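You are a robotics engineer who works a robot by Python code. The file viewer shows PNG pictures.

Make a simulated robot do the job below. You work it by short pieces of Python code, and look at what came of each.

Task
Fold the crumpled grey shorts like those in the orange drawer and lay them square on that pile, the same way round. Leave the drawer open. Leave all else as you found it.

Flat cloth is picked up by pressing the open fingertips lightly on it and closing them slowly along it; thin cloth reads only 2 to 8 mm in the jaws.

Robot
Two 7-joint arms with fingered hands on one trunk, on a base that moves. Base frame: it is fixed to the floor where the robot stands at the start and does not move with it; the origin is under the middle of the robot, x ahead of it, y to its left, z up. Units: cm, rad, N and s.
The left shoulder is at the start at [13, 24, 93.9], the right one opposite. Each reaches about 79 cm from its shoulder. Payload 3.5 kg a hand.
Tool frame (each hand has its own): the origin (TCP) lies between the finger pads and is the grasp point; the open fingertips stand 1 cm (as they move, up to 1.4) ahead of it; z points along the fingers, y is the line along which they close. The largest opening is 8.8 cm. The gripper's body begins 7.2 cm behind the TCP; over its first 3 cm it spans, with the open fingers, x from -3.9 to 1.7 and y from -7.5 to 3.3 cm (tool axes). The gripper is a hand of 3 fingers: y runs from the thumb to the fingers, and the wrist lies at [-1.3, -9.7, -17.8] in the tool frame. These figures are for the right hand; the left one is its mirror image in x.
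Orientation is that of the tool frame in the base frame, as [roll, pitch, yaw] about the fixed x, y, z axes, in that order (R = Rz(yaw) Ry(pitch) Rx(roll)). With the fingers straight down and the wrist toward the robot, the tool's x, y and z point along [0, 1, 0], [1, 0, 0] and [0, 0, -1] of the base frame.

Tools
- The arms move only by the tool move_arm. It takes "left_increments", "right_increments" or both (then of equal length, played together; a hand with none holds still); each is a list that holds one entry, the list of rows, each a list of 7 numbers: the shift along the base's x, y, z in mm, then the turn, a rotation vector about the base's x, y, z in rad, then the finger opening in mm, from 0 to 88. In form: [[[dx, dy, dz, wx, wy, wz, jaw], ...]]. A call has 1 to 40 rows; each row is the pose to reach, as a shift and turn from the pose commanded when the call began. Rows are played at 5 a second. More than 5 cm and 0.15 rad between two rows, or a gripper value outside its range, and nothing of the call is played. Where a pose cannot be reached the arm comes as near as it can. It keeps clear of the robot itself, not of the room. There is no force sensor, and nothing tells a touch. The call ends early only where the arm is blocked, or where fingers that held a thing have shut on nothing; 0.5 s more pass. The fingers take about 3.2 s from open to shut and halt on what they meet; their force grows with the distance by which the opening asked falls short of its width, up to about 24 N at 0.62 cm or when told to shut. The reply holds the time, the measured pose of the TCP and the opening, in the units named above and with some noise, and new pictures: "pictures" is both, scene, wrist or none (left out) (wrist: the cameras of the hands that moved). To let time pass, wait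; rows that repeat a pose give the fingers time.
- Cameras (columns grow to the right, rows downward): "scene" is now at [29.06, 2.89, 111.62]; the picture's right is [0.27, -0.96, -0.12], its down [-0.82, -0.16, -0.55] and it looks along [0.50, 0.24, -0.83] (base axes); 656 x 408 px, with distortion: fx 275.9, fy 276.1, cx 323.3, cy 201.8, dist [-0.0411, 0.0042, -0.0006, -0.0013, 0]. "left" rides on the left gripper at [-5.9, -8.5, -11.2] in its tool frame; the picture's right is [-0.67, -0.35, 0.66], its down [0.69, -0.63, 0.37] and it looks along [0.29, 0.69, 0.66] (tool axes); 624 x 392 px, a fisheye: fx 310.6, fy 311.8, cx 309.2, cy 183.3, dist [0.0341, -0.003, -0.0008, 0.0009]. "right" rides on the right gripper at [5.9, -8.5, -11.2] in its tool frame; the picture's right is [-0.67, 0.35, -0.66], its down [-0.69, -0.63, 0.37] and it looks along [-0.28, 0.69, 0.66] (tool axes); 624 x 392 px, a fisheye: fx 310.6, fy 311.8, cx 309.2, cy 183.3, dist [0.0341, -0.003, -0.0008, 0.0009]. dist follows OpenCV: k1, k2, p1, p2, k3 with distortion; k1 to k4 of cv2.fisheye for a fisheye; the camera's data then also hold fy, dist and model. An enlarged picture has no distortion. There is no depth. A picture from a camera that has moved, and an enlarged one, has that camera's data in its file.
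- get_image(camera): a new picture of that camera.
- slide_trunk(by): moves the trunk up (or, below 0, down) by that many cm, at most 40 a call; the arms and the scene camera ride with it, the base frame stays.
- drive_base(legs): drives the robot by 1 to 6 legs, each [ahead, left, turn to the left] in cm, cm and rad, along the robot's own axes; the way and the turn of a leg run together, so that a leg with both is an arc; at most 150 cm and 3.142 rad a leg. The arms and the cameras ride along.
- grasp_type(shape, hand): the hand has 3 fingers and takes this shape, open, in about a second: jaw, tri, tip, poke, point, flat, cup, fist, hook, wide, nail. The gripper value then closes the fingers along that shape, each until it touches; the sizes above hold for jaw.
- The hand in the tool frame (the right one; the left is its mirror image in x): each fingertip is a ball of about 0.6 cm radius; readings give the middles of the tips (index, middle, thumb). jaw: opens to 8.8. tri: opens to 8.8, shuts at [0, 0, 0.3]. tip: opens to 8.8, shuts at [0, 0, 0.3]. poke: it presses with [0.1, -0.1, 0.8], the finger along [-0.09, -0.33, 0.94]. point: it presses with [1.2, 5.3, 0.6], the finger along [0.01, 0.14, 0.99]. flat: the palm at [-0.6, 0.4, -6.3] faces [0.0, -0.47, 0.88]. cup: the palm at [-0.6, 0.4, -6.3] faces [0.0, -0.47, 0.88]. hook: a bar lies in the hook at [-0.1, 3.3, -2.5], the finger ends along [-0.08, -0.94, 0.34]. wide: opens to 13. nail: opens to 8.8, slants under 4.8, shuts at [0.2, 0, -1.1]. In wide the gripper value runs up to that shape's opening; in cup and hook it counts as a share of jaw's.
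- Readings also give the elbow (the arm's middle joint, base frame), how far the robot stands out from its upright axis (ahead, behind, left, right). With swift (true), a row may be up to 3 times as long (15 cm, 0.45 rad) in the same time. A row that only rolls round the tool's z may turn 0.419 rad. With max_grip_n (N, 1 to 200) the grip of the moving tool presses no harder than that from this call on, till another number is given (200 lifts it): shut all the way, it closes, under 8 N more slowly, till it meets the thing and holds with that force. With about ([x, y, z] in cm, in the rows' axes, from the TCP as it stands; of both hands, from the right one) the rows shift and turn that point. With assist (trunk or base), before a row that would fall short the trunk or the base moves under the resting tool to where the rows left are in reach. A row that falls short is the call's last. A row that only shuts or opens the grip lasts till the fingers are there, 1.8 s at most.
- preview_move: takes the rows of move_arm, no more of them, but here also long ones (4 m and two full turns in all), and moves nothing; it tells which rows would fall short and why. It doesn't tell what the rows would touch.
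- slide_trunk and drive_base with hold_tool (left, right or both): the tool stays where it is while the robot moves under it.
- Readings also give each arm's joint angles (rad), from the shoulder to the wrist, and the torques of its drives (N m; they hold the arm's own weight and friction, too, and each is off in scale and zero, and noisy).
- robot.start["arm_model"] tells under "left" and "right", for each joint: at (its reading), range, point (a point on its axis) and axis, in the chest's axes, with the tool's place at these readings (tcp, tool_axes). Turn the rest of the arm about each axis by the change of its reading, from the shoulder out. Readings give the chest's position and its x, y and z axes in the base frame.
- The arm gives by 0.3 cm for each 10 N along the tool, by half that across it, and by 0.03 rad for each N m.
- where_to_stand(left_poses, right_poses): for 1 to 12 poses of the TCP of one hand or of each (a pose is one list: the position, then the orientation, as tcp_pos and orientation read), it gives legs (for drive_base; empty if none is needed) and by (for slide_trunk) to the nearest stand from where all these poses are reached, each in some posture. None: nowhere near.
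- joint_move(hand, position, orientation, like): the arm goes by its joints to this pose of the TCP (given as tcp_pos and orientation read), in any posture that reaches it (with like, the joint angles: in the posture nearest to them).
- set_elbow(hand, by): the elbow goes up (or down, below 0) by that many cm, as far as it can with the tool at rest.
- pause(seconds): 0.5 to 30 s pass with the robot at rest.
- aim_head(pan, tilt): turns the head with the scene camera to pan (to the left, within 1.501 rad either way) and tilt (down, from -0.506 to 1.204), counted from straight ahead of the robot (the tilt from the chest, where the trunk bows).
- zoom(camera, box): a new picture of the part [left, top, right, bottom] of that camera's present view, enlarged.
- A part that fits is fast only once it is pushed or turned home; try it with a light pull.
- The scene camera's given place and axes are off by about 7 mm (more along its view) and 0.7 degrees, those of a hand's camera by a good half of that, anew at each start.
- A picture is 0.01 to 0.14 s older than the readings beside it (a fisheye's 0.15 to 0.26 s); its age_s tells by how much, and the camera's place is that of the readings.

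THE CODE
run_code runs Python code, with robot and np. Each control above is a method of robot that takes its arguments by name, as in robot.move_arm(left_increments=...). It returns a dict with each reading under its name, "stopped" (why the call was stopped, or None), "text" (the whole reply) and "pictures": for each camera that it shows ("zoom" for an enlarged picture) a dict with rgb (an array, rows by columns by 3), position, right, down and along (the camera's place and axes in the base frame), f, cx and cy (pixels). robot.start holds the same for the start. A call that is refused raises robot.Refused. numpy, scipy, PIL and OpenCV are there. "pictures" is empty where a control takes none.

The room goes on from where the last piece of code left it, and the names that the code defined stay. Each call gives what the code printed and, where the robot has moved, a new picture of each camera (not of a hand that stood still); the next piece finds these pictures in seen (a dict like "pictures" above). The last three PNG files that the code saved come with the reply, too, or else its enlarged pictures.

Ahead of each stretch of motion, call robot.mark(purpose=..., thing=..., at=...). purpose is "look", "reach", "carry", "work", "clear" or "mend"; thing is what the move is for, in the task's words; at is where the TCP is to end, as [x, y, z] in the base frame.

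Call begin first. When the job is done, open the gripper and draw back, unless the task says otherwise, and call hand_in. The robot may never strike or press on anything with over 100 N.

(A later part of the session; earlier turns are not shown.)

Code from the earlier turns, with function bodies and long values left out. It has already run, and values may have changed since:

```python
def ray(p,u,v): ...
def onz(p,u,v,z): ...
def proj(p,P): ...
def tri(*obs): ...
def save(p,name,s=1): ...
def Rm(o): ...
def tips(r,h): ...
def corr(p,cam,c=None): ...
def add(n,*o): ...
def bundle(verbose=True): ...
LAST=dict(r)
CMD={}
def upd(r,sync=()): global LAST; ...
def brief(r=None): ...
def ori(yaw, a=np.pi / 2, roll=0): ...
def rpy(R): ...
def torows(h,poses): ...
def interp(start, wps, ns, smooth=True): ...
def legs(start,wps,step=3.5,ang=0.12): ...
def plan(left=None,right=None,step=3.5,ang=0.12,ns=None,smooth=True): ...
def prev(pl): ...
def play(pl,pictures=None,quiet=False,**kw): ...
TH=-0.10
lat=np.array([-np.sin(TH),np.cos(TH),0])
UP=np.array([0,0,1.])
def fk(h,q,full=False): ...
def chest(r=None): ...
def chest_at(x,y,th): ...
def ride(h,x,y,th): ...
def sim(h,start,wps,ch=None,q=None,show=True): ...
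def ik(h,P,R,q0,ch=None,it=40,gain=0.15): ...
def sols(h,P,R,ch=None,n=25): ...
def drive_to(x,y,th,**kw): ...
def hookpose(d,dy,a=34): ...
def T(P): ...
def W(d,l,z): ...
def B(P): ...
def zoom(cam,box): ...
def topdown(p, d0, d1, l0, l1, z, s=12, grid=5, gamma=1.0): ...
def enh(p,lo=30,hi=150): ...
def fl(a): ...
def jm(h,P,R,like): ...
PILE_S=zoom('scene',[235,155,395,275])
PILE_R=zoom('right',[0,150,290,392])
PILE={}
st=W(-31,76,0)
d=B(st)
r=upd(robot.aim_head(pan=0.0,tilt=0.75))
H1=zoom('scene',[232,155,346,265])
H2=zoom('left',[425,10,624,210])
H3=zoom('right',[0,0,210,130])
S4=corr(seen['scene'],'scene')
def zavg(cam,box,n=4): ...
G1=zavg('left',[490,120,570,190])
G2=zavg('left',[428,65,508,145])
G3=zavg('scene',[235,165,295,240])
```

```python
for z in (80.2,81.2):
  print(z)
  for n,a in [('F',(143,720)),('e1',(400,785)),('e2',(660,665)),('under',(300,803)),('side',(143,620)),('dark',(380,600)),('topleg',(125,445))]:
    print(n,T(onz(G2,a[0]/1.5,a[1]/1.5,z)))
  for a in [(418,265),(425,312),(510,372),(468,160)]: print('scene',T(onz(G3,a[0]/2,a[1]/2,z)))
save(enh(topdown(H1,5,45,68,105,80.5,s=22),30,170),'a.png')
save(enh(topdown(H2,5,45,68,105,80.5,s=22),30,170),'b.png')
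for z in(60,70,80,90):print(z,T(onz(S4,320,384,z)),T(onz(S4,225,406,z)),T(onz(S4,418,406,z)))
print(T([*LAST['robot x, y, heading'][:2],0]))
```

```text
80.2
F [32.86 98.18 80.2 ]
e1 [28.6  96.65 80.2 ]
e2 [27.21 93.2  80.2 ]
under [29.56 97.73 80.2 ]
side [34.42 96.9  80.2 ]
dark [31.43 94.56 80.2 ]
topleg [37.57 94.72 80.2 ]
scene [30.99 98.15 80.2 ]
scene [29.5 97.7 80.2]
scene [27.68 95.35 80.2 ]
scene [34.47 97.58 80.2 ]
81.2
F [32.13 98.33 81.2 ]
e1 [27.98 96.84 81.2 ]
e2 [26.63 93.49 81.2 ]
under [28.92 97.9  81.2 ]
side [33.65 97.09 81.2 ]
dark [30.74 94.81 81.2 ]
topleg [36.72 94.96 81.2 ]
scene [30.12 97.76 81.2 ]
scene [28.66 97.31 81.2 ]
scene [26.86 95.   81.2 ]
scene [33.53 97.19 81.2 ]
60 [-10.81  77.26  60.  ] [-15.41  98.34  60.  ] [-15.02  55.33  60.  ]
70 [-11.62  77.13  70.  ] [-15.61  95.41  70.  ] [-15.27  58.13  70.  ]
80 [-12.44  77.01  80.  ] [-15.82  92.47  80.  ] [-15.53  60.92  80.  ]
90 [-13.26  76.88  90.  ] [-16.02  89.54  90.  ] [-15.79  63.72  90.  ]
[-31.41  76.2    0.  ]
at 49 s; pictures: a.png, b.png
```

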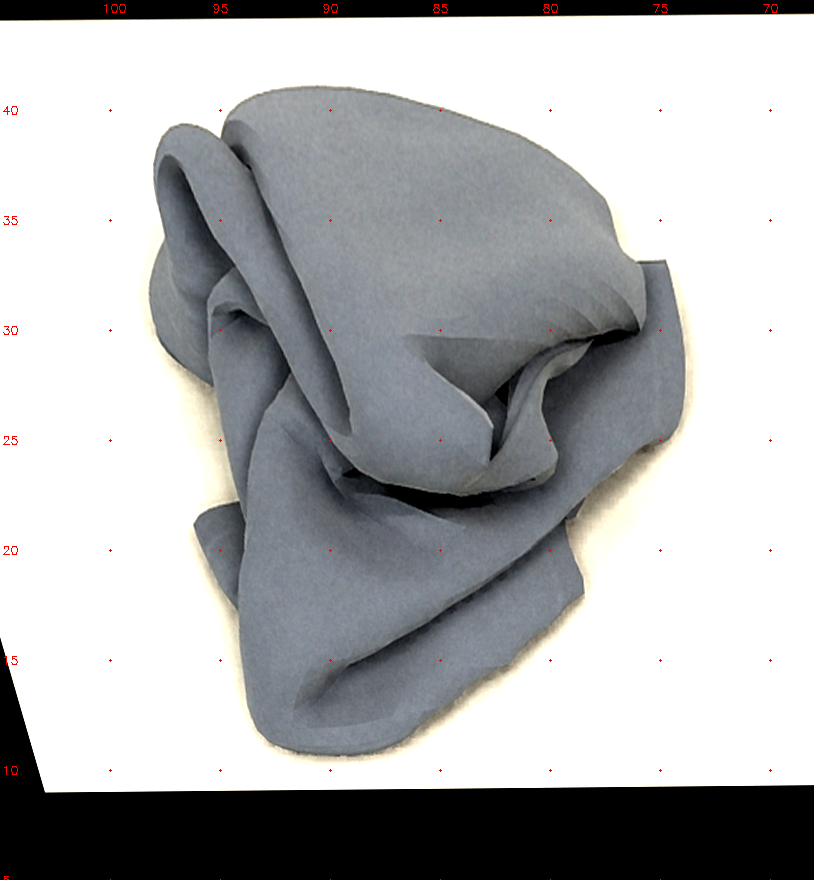

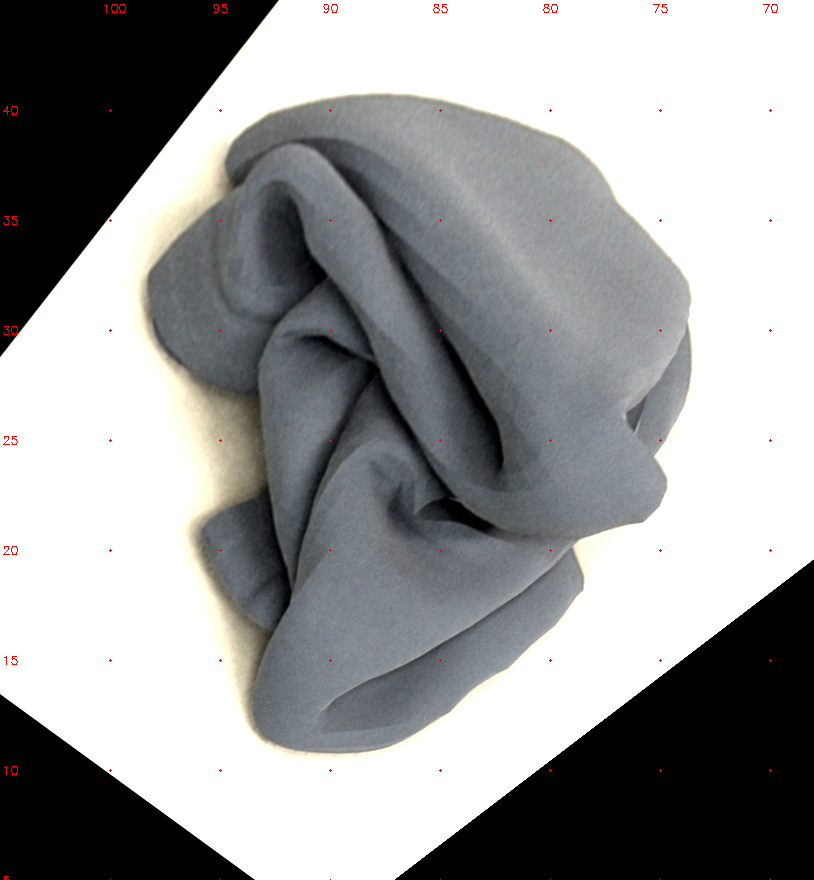

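```python
def jsim(h,q0,q1):
    cp,cR=chest();q0=np.array(q0)
    for s in np.linspace(0,1,9):
        P,RT,pts,ax=fk(h,q0+(q1-q0)*s,True);print(round(s,2),T(cp+cR@P),'wrist',T(cp+cR@pts[5]),'elbow',T(cp+cR@pts[3]))
Pl=W(33,104,92);Rl=ori(TH-0.9,np.radians(85))
ss=sols('left',Pl,Rl)
ql,e=ik('left',Pl,Rl,[0.9,0.9,0.8,1.5,-1.3,1.2,-0.6],gain=0);print(ql,e)
jsim('left',LAST['left_joint angles'],ql)
prev(plan(left=[(Pl,Rl,60),(W(20,96,81),ori(TH-0.3,np.radians(85)),60)]))
```

```text
[ 1.57  0.06  1.79  0.97 -0.04 -1.91 -1.07] elbow [ 71.4   78.84 111.55]
[ 1.15  0.87 -0.78  0.96 -1.75  1.23  1.99] elbow [ 67.71 100.2  109.16]
[ 1.82  0.84 -2.45  0.96 -2.57 -0.82 -1.33] elbow [ 70.62  95.01 122.79]
[ 1.1   0.82 -0.61  0.96  1.97 -1.32 -0.44] elbow [ 67.59  99.5  107.57]
[ 1.05  0.35  0.4   0.96  1.27 -1.91 -0.41] elbow [ 68.23  89.75 101.66]
[1.54 0.05 1.73 0.97 1.91 1.94 0.86] elbow [ 71.27  78.94 110.82]
[ 1.54  0.99 -1.73  0.97 -0.76  0.85  1.83] elbow [ 69.1   99.74 117.89]
[ 1.01  0.61 -0.14  0.95 -2.45  1.61  1.81] 0.0025929406761038545
0.0 [ 12.53 110.32 108.15] wrist [  2.72 111.41 125.88] elbow [-21.88 123.96 133.79]
0.12 [ 20.95 114.54 118.02] wrist [  3.51 117.22 128.06] elbow [-23.4  127.22 129.13]
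0.25 [ 23.99 118.54 126.11] wrist [  4.25 122.82 128.16] elbow [-23.37 129.36 123.72]
0.38 [ 24.73 120.98 128.99] wrist [  5.67 127.37 126.22] elbow [-21.76 130.16 118.13]
0.5 [ 26.18 121.17 126.17] wrist [  8.27 130.09 122.72] elbow [-18.73 129.51 112.91]
0.62 [ 29.1  119.09 118.9 ] wrist [ 12.19 130.31 118.43] elbow [-14.63 127.35 108.57]
0.75 [ 32.24 115.04 109.19] wrist [ 17.13 127.62 114.23] elbow [ -9.96 123.74 105.46]
0.88 [ 33.8  109.68  99.43] wrist [ 22.39 121.94 110.89] elbow [ -5.28 118.8  103.79]
1.0 [ 33.   104.01  92.  ] wrist [ 27.04 113.57 108.88] elbow [ -1.19 112.77 103.57]
left hand would fall short: row 5, 6, 7, 8, 9, 10, 11, 12, 13, 14 (row 5: joint 1, 2 at its end (1 is at the shoulder); short by 3.2 cm and 0.122 rad; another posture of the arm reaches the last pose; with assist the robot looks for a place from which the rows are in reach)
left fingertips at the last pose, as now bent (base frame): [[91.0, 74.8, 81.5], [91.6, 76.0, 81.4], [82.1, 79.1, 80.7]]
at 51 s; pictures: scene
```

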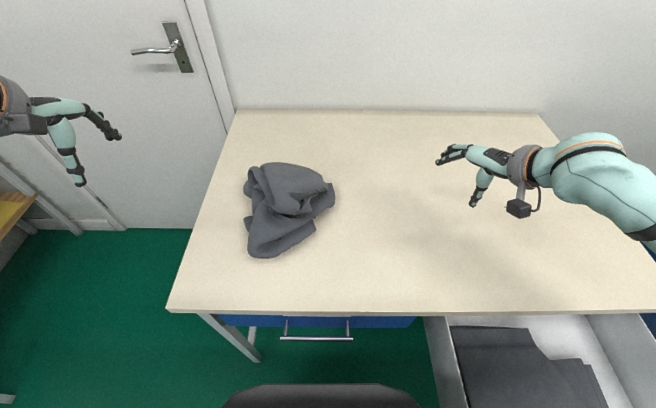

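```python
Pl=W(35,102,92);Rl=ori(TH-1.1,np.radians(85))
ql,e=ik('left',Pl,Rl,[1.1,0.82,-0.61,0.96,1.97,-1.32,-0.44],gain=0);print(ql,e)
if e>0.1:
    Pl=W(32,102,92);ql,e=ik('left',Pl,Rl,[1.1,0.82,-0.61,0.96,1.97,-1.32,-0.44],gain=0);print(ql,e)
jsim('left',LAST['left_joint angles'],ql)
robot.mark(purpose="reach",thing="waistband of the grey shorts",at=fl(Pl))
jm('left',Pl,Rl,ql)
def pic(cam): return corr(robot.get_image(camera=cam)['pictures'][cam],cam)
def zat(cam,P,rad,n=1):
    p=pic(cam);uv=proj(p,[P])[0];H,Wd=p['rgb'].shape[:2];k=rad/np.linalg.norm(np.array(P)-p['position'])*p['f']
    box=[max(0,uv[0]-k),max(0,uv[1]-k),min(Wd,uv[0]+k),min(H,uv[1]+k)]
    return zavg(cam,box,n)
G4=zat('left',W(31,96,81),8,3);G5=zat('left',W(20,95,81),8,3)
save(enh(G4,30,150),'a.png',1.5);save(enh(G5,30,150),'b.png',1.5)
```

```text
[ 1.29  0.63 -0.6   0.51  2.09 -1.51 -0.76] 2.6671018613286777e-05
0.0 [ 12.53 110.32 108.15] wrist [  2.72 111.41 125.88] elbow [-21.88 123.96 133.79]
0.12 [ 15.99 118.06 111.89] wrist [  4.03 119.   128.26] elbow [-23.49 127.23 129.16]
0.25 [ 18.05 124.79 112.18] wrist [  5.13 126.09 127.78] elbow [-23.14 129.32 123.78]
0.38 [ 20.14 128.96 109.28] wrist [  7.15 131.39 124.68] elbow [-20.86 130.   118.4 ]
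0.5 [ 23.05 129.55 104.46] wrist [ 10.72 133.85 119.99] elbow [-16.92 129.07 113.73]
0.62 [ 26.71 126.33  99.31] wrist [ 15.73 132.92 115.06] elbow [-11.88 126.5  110.36]
0.75 [ 30.43 119.89  95.14] wrist [ 21.48 128.62 111.13] elbow [ -6.45 122.33 108.63]
0.88 [ 33.39 111.33  92.67] wrist [ 26.91 121.52 108.98] elbow [ -1.42 116.76 108.64]
1.0 [ 35.01 102.01  92.  ] wrist [ 31.06 112.58 108.87] elbow [  2.46 110.12 110.2 ]
t 54.4 stopped None
left [102.47, 81.63, 92.01] [3.06, 0.002, 0.372] w 8.78 q [1.243, 0.654, -0.532, 0.613, 2.03, -1.532, -0.695] elb [70.6, 94.0, 109.3]
right [81.41, 32.74, 96.96] [2.882, -0.003, 1.982] w 8.16 q [0.515, 1.276, -0.356, 2.11, 1.333, -0.997, 0.639] elb [45.1, 10.2, 108.2]
base [33.85, 62.52, -0.085] trunk [-23.7, 21.7] chest [34.84, 62.63, 116.06] out [71.0, 26.0, 42.0, 59.0]
at 56 s; pictures: scene, left, a.png, b.png
```

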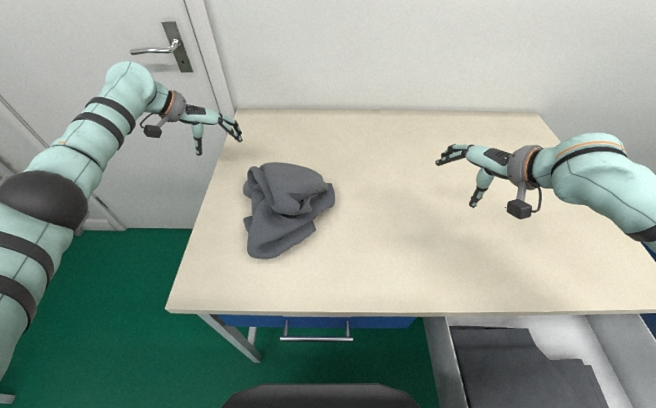

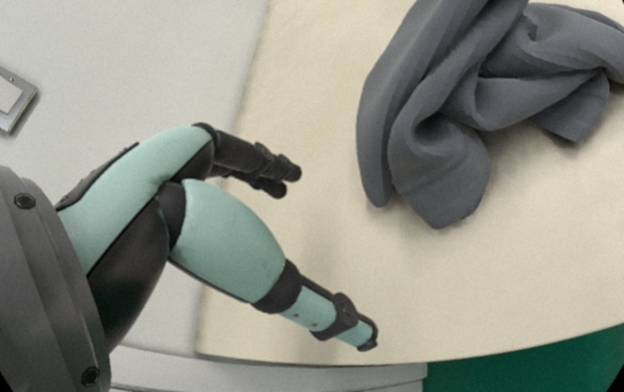

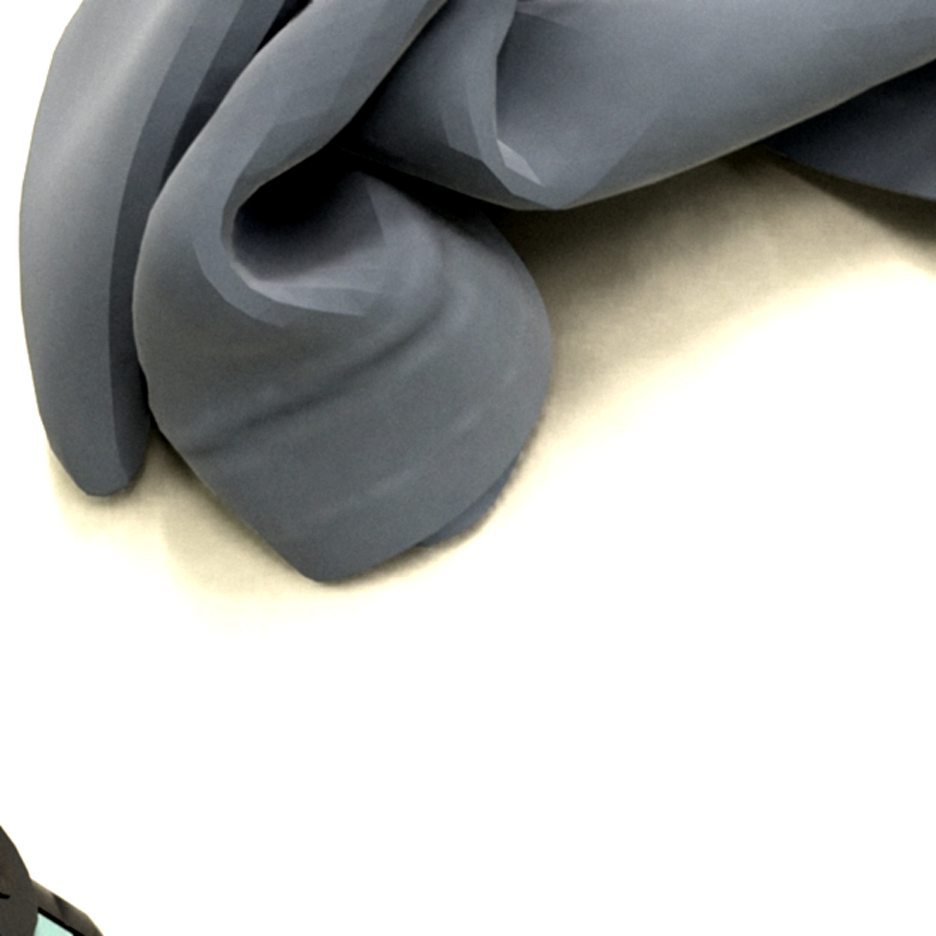

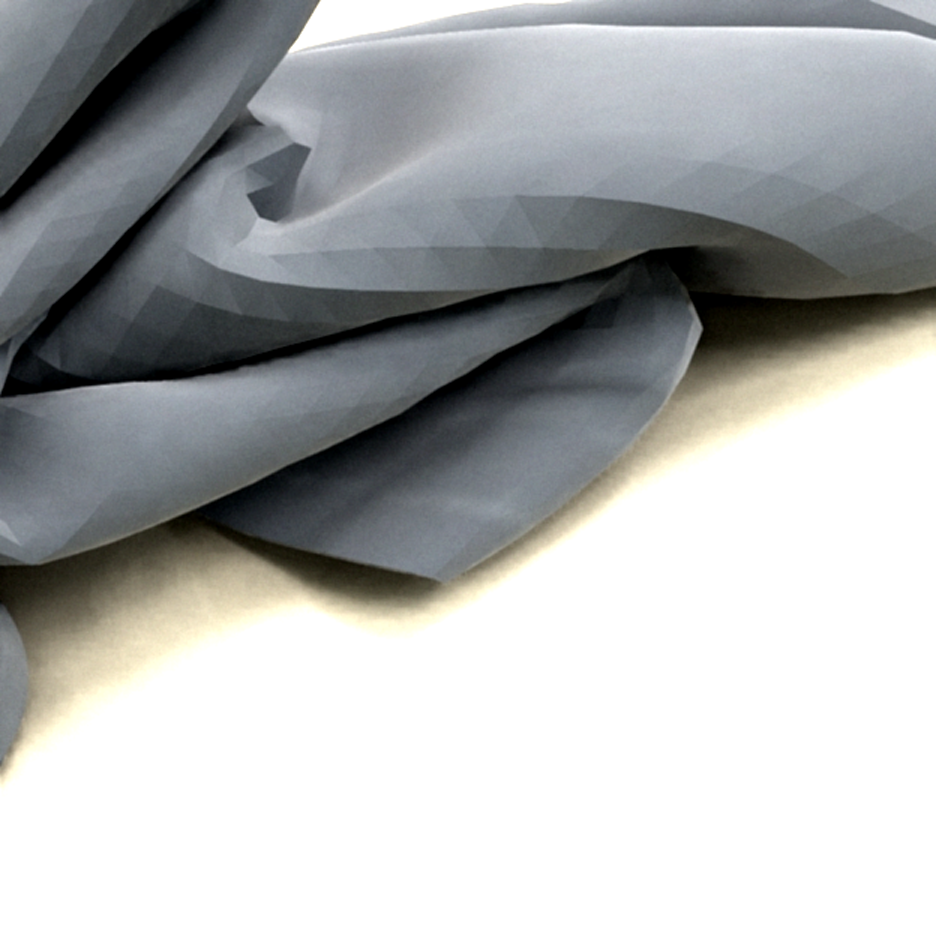

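```python
for n,a,b in [('F',(143,720),(325,582)),('darkend',(180,510),(190,453)),('under',(240,780),(420,547)),('dash1',(355,715),(465,423)),('dash2',(260,705),(380,487)),('darkmid',(380,600),(400,345)),('topleg',(125,445),(100,494))]:
    X,e=tri((G2,a[0]/1.5,a[1]/1.5),(G4,b[0]/1.5,b[1]/1.5));print(n,T(X),e)
X,e=tri((G1,195/1.5,570/1.5),(G5,445/1.5,582/1.5),(H1,348/2.2,525/2.2));print('C',T(X),e)
X,e=tri((G3,425/2,312/2),(G4,470/1.5,533/1.5),(G2,330/1.5,803/1.5));print('under',T(X),e)
save(enh(topdown(G4,24,40,90,104,80.8,s=50,grid=2),30,150),'a.png')
```

```text
F [32.78 98.17 80.35] [0.03, 0.03]
darkend [34.29 95.41 82.19] [0.24, 0.24]
under [30.82 97.89 80.07] [0.11, 0.11]
dash1 [29.04 96.48 81.92] [0.08, 0.08]
dash2 [30.95 96.95 81.17] [0.16, 0.16]
darkmid [29.43 95.23 83.25] [0.12, 0.12]
topleg [37.59 94.63 80.5 ] [0.25, 0.25]
C [20.68 95.97 81.11] [0.08, 0.01, 0.07]
under [29.74 97.62 79.82] [0.21, 0.24, 0.36]
at 56 s; pictures: a.png
```

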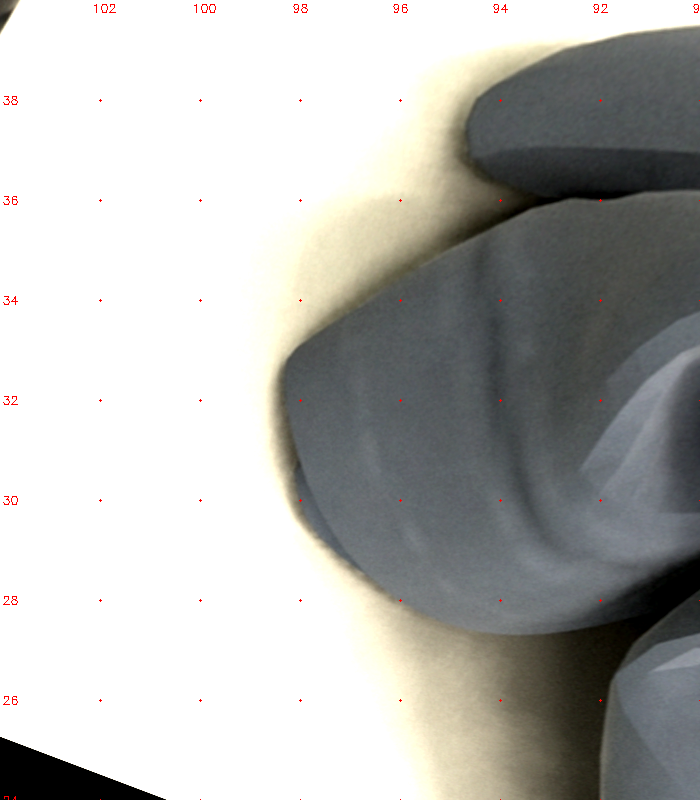

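```python
ZT=79.6
def tipw(w): return w/20+0.6   # half distance of the tip middles for opening w in mm
def pinch_pose(d,l,R,w,press=0.1,zs=None):
    # TCP above (d,l) so that the lower fingertip just presses on the surface
    zs=ZT if zs is None else zs
    h=tipw(w);low=min((R@np.array([0,-h,0.3]))[2],(R@np.array([0,h,0.3]))[2])
    return W(d,l,zs+0.6-press-low)
Rf=ori(TH-1.4,np.radians(68))
Pf=pinch_pose(31.8,97.2,Rf,44,0.0);print(T(Pf))
robot.mark(purpose="reach",thing="waistband corner of the grey shorts",at=fl(Pf))
r=upd(robot.slide_trunk(by=-7),('left','right'));brief(r);CMD['left'][2]=88;CMD['right'][2]=88
pl=plan(left=[(Pf+UP*2.5+lat*1.2,Rf,50),(Pf,Rf,44)],ns=[6,3]);rr=prev(pl)
if 'every row' in rr['text']:
    r=play(pl,pictures='wrist');print(r['left_fingertips'],[T(x) for x in tips(r,'left')],r['left_joint torques'])
    G6=zoom('left',[230,120,430,320]);save(enh(G6,10,200),'a.png',1.3)
```

```text
[31.8  97.2  81.53]
t 57.7 stopped None
left [102.34, 81.59, 85.26] [3.051, -0.002, 0.372] w 8.78 q [1.14, 0.688, -0.253, 0.96, 1.871, -1.677, -0.464] elb [71.0, 96.3, 97.3]
right [81.37, 32.76, 90.11] [2.882, -0.002, 1.98] w 8.16 q [0.585, 1.518, -0.426, 2.225, 1.265, -0.808, 0.773] elb [46.0, 8.5, 106.6]
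base [33.86, 62.52, -0.085] trunk [-16.7, 28.7] chest [37.56, 62.39, 108.63] out [71.0, 26.0, 44.0, 60.0]
every row is in reach
left fingertips at the last pose, as now bent (base frame): [[98.8, 72.4, 82.9], [100.2, 72.4, 82.8], [98.7, 81.7, 79.3]]
t 60.2 stopped None
left [98.82, 77.16, 81.85] [2.766, -0.002, 0.072] w 4.2 q [1.061, 0.569, -0.133, 0.845, 2.135, -1.789, -0.82] elb [70.1, 94.2, 94.0]
right [81.33, 32.71, 89.98] [2.882, -0.003, 1.98] w 8.16 q [0.586, 1.51, -0.433, 2.217, 1.265, -0.812, 0.766] elb [46.1, 8.6, 106.3]
base [33.85, 62.52, -0.085] trunk [-16.7, 28.7] chest [37.34, 62.38, 108.67] out [68.0, 26.0, 42.0, 60.0]
[[-0.5, 2.79, 0.3], [0.98, 2.8, 0.28], [0.08, -2.35, 0.22]] [array([31.75, 94.5 , 82.59]), array([33.2 , 94.75, 82.62]), array([31.5 , 99.34, 80.78])] [9.0, 3.13, -0.86, 0.97, -1.01, -0.74, 0.01]
at 60 s; pictures: scene, right, left, a.png
```

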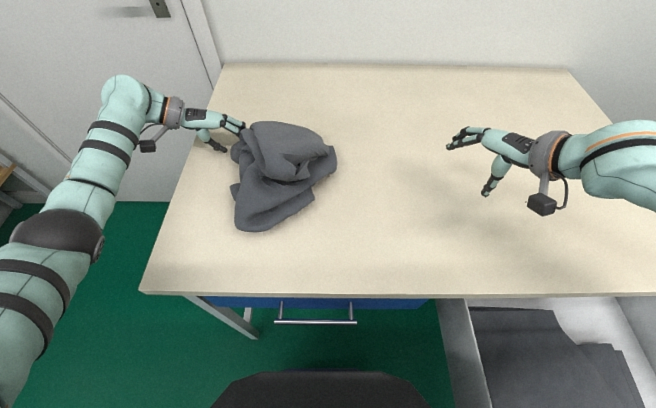

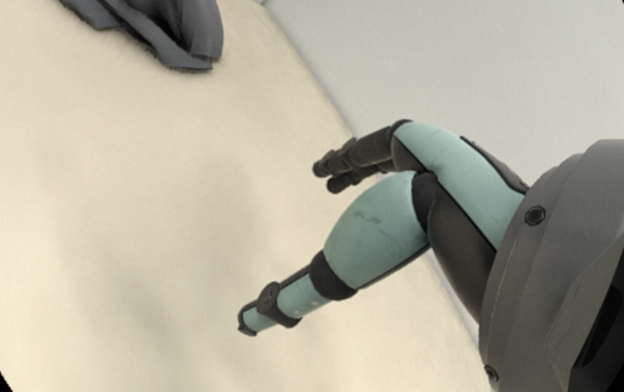

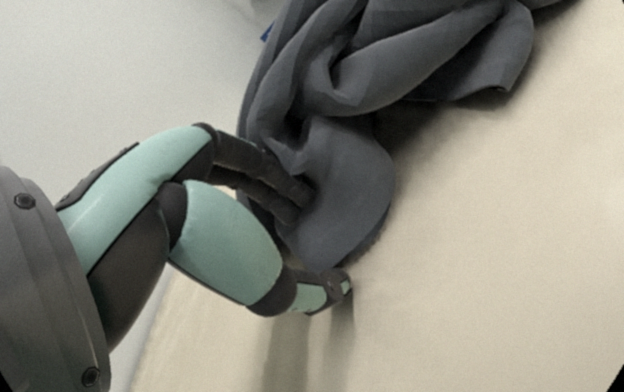

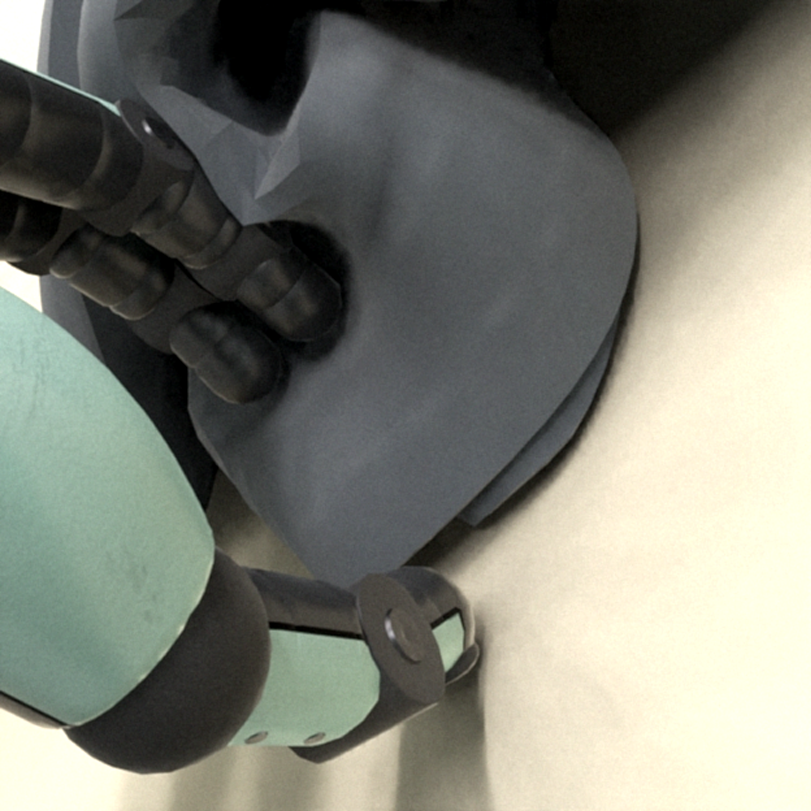

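```python
ZT=80.05
G7=zat('scene',W(31,97,81),8,2);save(enh(G7,10,180),'a.png',2)
G8=zoom('left',[290,210,400,320]);save(enh(G8,10,200),'b.png',1.3)
```

```text
at 64 s; pictures: a.png, b.png
```

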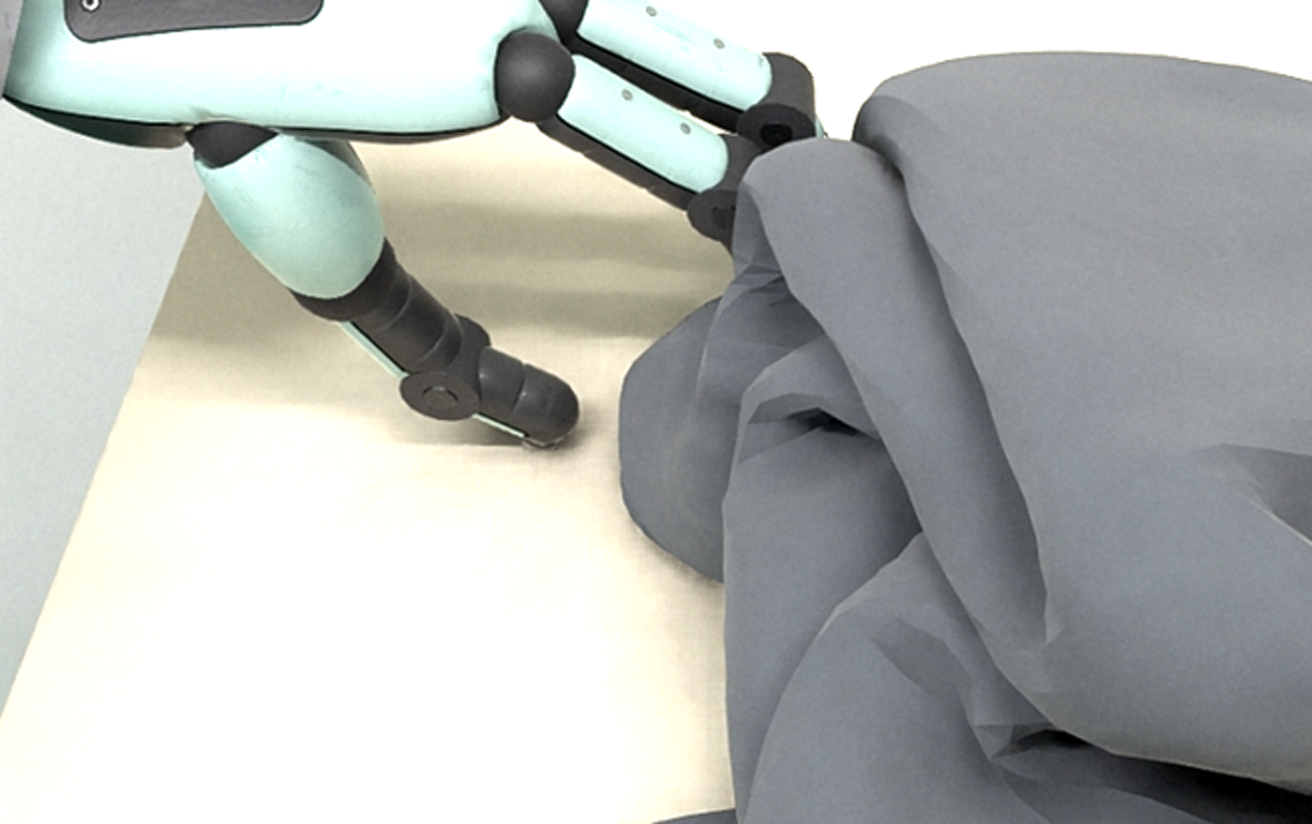

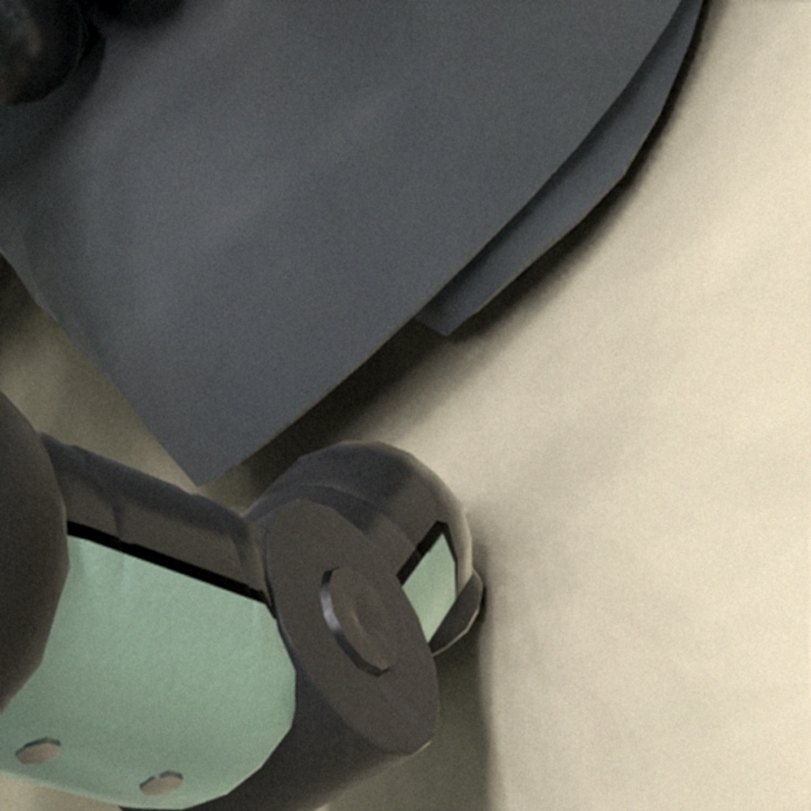

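```python
X,e=tri((G8,200/1.3,484/1.3),(G7,625/2,378/2));print('F',T(X),e)
X,e=tri((G8,370/1.3,525/1.3),(G7,548/2,412/2));print('thumb',T(X),e)
for z in(80.1,80.4):print('under',[T(onz(G8,u/1.3,v/1.3,z)) for u,v in[(447,335),(415,320),(625,178)]])
print(T(G8['position']))
```

```text
F [32.67 98.15 80.59] [0.24, 0.24]
thumb [31.34 99.27 80.69] [0.01, 0.01]
under [array([30.98, 97.57, 80.1 ]), array([31.25, 97.26, 80.1 ]), array([29.27, 97.28, 80.1 ])]
under [array([30.74, 97.91, 80.4 ]), array([31.01, 97.6 , 80.4 ]), array([29.09, 97.62, 80.4 ])]
[ 23.87 107.61  89.07]
at 64 s; pictures: none, as the robot has not moved
```

```python
ZT=80.1
robot.mark(purpose="work",thing="waistband corner of the grey shorts",at=fl(W(32.4,96.7,81.2)))
ws=[40,35,30,25,20,15,10,5,0,0]
pl={'left':[(pinch_pose(31.8+0.6*min(1,(i+1)/3),97.2-0.6*min(1,(i+1)/6),Rf,w,0.05),Rf,w) for i,w in enumerate(ws)]}
r=play(pl);print(r['left_fingertips'])
G8=zoom('left',[230,150,400,320]);save(enh(G8,10,200),'b.png',1.3)
```

```text
t 67.0 stopped None
left [99.46, 76.39, 81.32] [2.759, 0.0, 0.072] w 0.13 q [1.091, 0.546, -0.133, 0.777, 2.121, -1.778, -0.86] elb [70.7, 93.3, 94.4]
right [81.38, 32.68, 89.97] [2.883, -0.003, 1.98] w 8.16 q [0.586, 1.511, -0.431, 2.218, 1.267, -0.812, 0.768] elb [46.1, 8.6, 106.4]
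base [33.85, 62.52, -0.085] trunk [-16.7, 28.7] chest [37.43, 62.34, 108.65] out [69.0, 26.0, 41.0, 60.0]
[[-0.59, 0.45, 0.41], [0.94, 0.43, 0.17], [-0.21, -0.81, 0.16]]
at 67 s; pictures: scene, left, b.png
```

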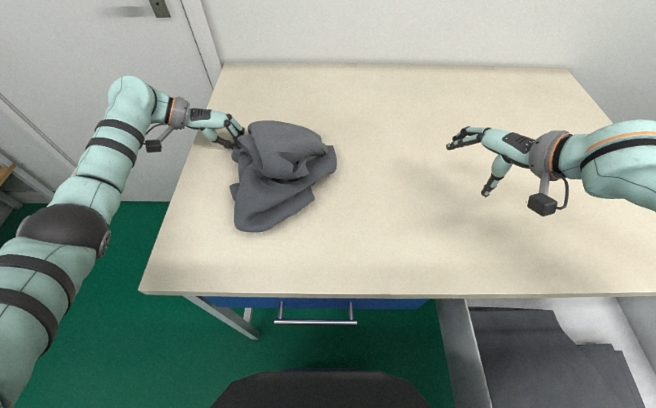

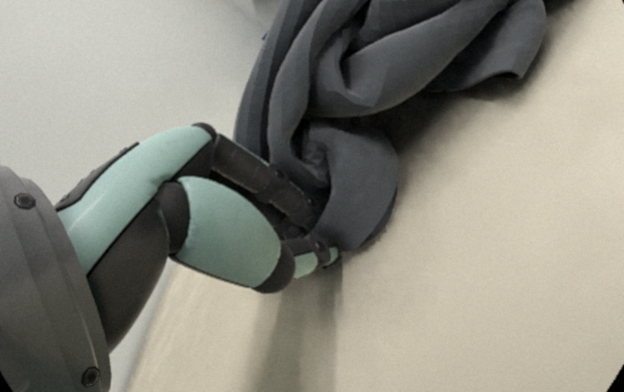

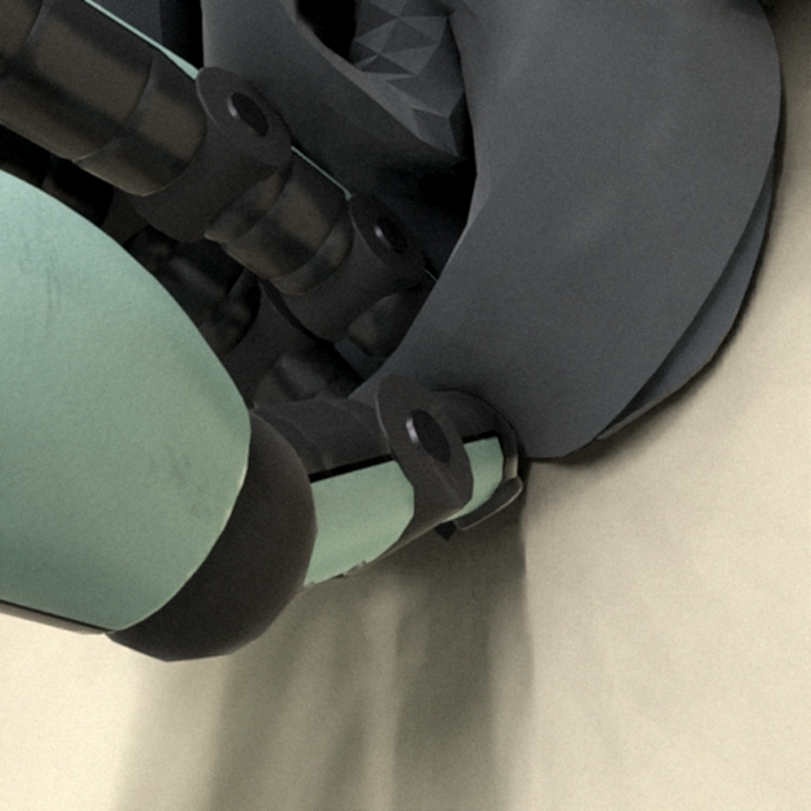

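```python
robot.mark(purpose="work",thing="waistband corner of the grey shorts",at=fl(W(33,99,92)))
r=play(plan(left=[(W(32.5,97.2,84),Rf,0),(W(33,99,92),Rf,0)],ns=[3,4]));print(r['left_fingertips'])
G8=zoom('left',[250,100,560,392]);save(enh(G8,10,200),'b.png',1.5)
G7=zat('scene',W(27,90,84),20);save(enh(G7,10,180),'a.png',2)
```

```text
t 70.1 stopped None
left [100.38, 78.75, 91.69] [2.765, 0.003, 0.072] w 0.04 q [1.208, 0.667, -0.138, 0.855, 2.262, -1.932, -0.609] elb [72.1, 95.4, 99.0]
right [81.46, 32.72, 89.95] [2.883, -0.003, 1.98] w 8.16 q [0.585, 1.515, -0.429, 2.22, 1.265, -0.81, 0.77] elb [46.1, 8.5, 106.4]
base [33.85, 62.52, -0.085] trunk [-16.7, 28.7] chest [37.6, 62.37, 108.63] out [70.0, 26.0, 43.0, 60.0]
[[-0.69, 0.37, 0.43], [0.64, 0.31, 0.15], [-0.32, -0.9, 0.22]]
at 71 s; pictures: scene, left, b.png, a.png
```

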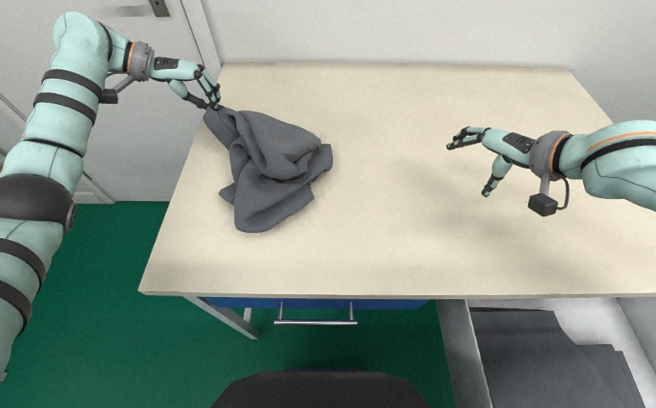

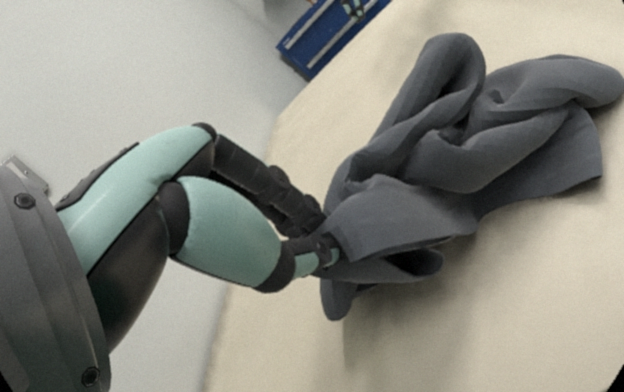

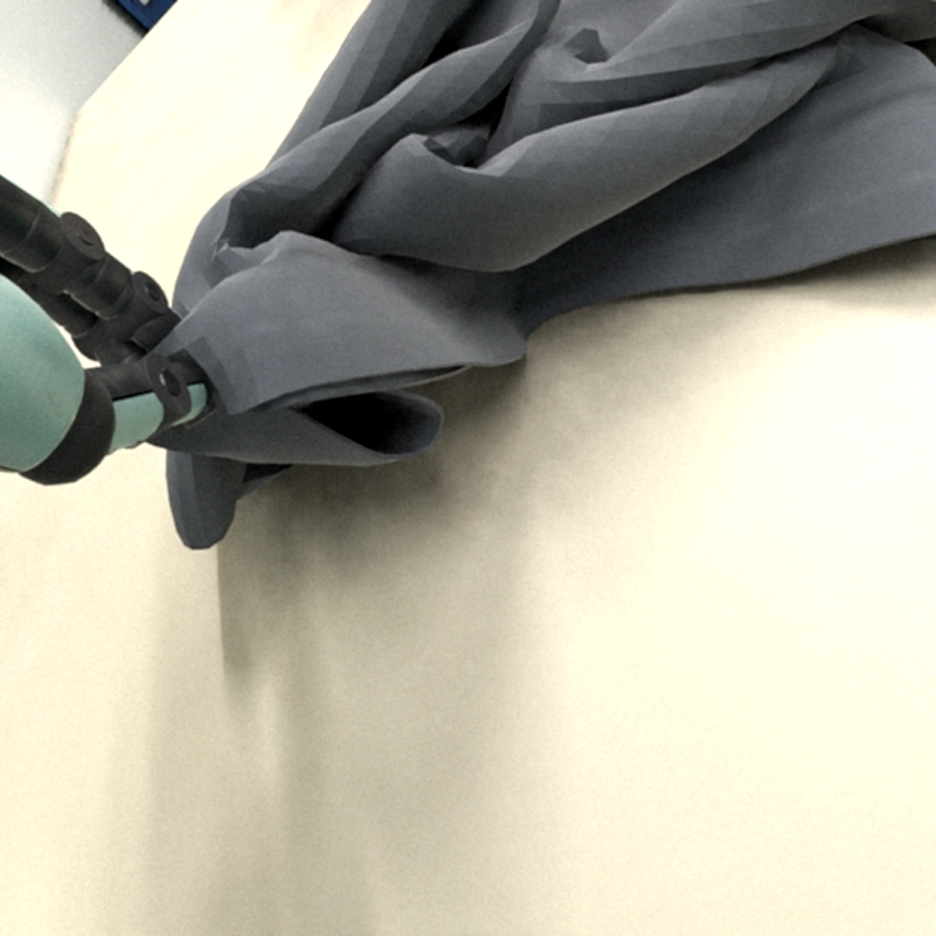

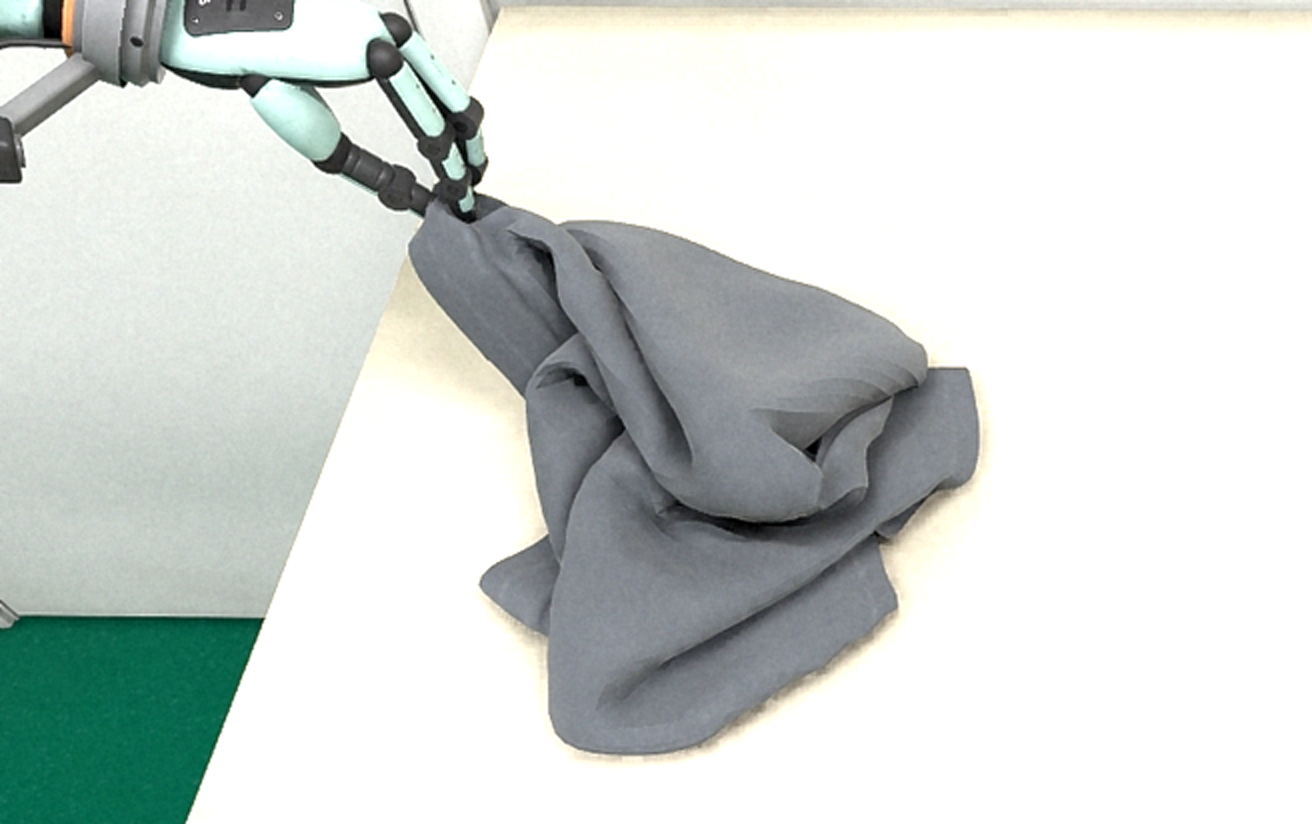

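```python
G5=zoom('left',[530,70,624,220]);save(enh(G5,20,150),'b.png',1.5)
G7=zat('scene',W(20,95,82),7,2);save(enh(G7,20,150),'a.png',2)
```

```text
at 75 s; pictures: b.png, a.png
```

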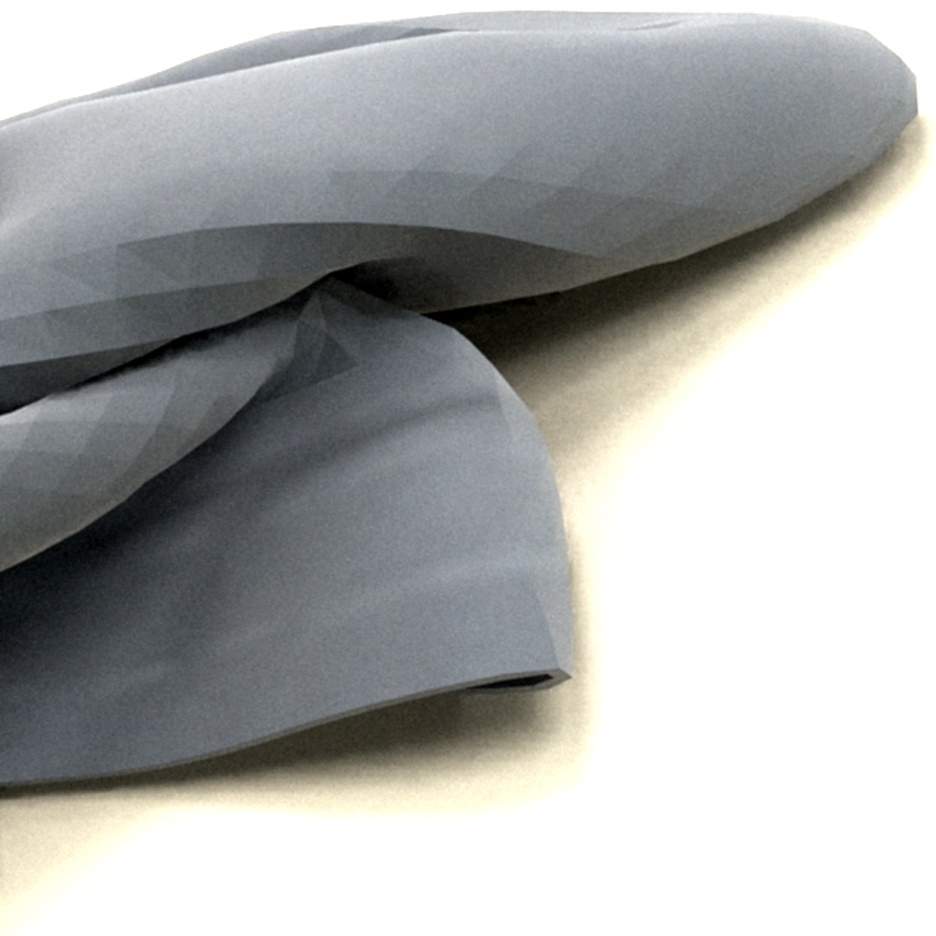

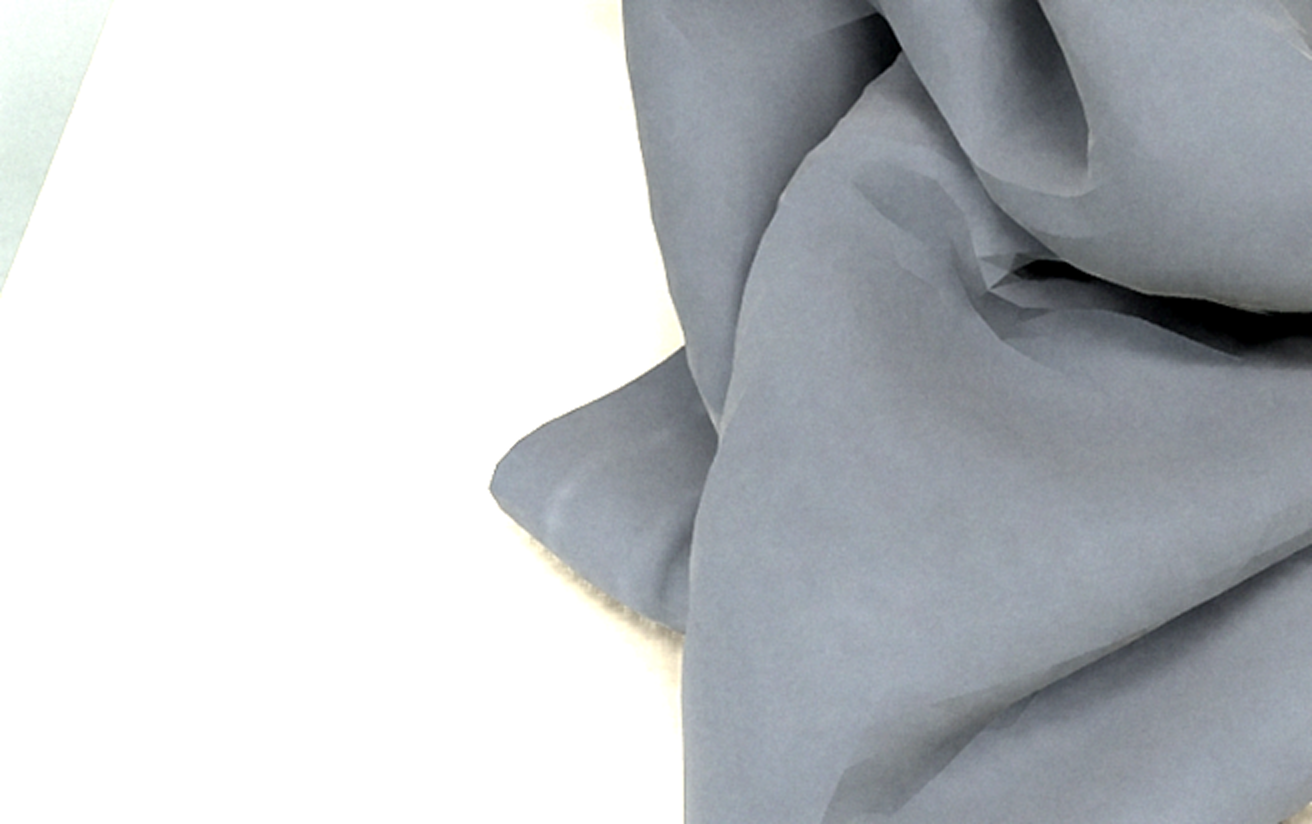

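```python
for n,a,b in [('C',(570,677),(490,490)),('darkend',(505,402),(655,618)),('dashend',(545,562),(545,535))]:
    X,e=tri((G5,a[0]/1.5,a[1]/1.5),(G7,b[0]/2,b[1]/2));print(n,T(X),e)
for z in (81,82,83,84):print(z,T(onz(G7,685/2,345/2,z)),T(onz(G7,685/2,630/2,z)),T(onz(G7,560/2,415/2,z)),T(onz(G5,230/1.5,753/1.5,z)))
Rc=ori(TH+0.35,np.radians(88));Pc=pinch_pose(19.6,95.6,Rc,44,0.0)
wps=[(W(14,75,99),ori(TH+0.6,np.radians(80)),70),(W(19.6,96.5,93),Rc,50),(Pc+UP*3+lat*0.6,Rc,44),(Pc,Rc,44)]
pl=plan(right=wps,step=4.2);prev(pl);q=sim('right',CMD['right'],wps)
```

```text
C [18.96 97.77 81.23] [0.01, 0.01]
darkend [16.53 94.43 81.4 ] [0.17, 0.17]
dashend [18.03 96.56 81.39] [0.08, 0.08]
81 [22.12 95.24 81.  ] [16.41 94.16 81.  ] [20.64 97.05 81.  ] [21.43 96.5  81.  ]
82 [21.36 94.82 82.  ] [15.78 93.77 82.  ] [19.92 96.59 82.  ] [21.64 97.23 82.  ]
83 [20.6 94.4 83. ] [15.15 93.37 83.  ] [19.19 96.13 83.  ] [21.84 97.96 83.  ]
84 [19.84 93.99 84.  ] [14.51 92.98 84.  ] [18.46 95.68 84.  ] [22.05 98.69 84.  ]
every row is in reach
right fingertips at the last pose, as now bent (base frame): [[91.4, 78.5, 80.9], [91.7, 77.1, 80.7], [81.8, 75.5, 80.7]]
[78.91 56.79 99.  ] err 0.00 q [ 1.5   0.89 -0.91  2.28  1.48 -1.7   1.59] elbow [ 66.6   21.85 107.74] wrist [ 68.43  49.63 114.83]
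[86.63 77.63 93.  ] err 0.00 q [ 1.82  0.13 -1.22  1.31  1.39 -1.66  1.75] elbow [ 70.76  45.84 109.04] wrist [ 76.96  73.86 110.44]
[86.6  77.33 84.1 ] err 0.00 q [ 1.67  0.09 -1.33  1.28  1.19 -1.52  1.75] elbow [ 70.26  45.72 104.05] wrist [ 76.93  73.56 101.54]
[86.54 76.73 81.1 ] err 0.00 q [ 1.61  0.09 -1.36  1.27  1.12 -1.47  1.75] elbow [ 69.96  45.32 102.24] wrist [76.87 72.96 98.54]
at 77 s; pictures: scene
```

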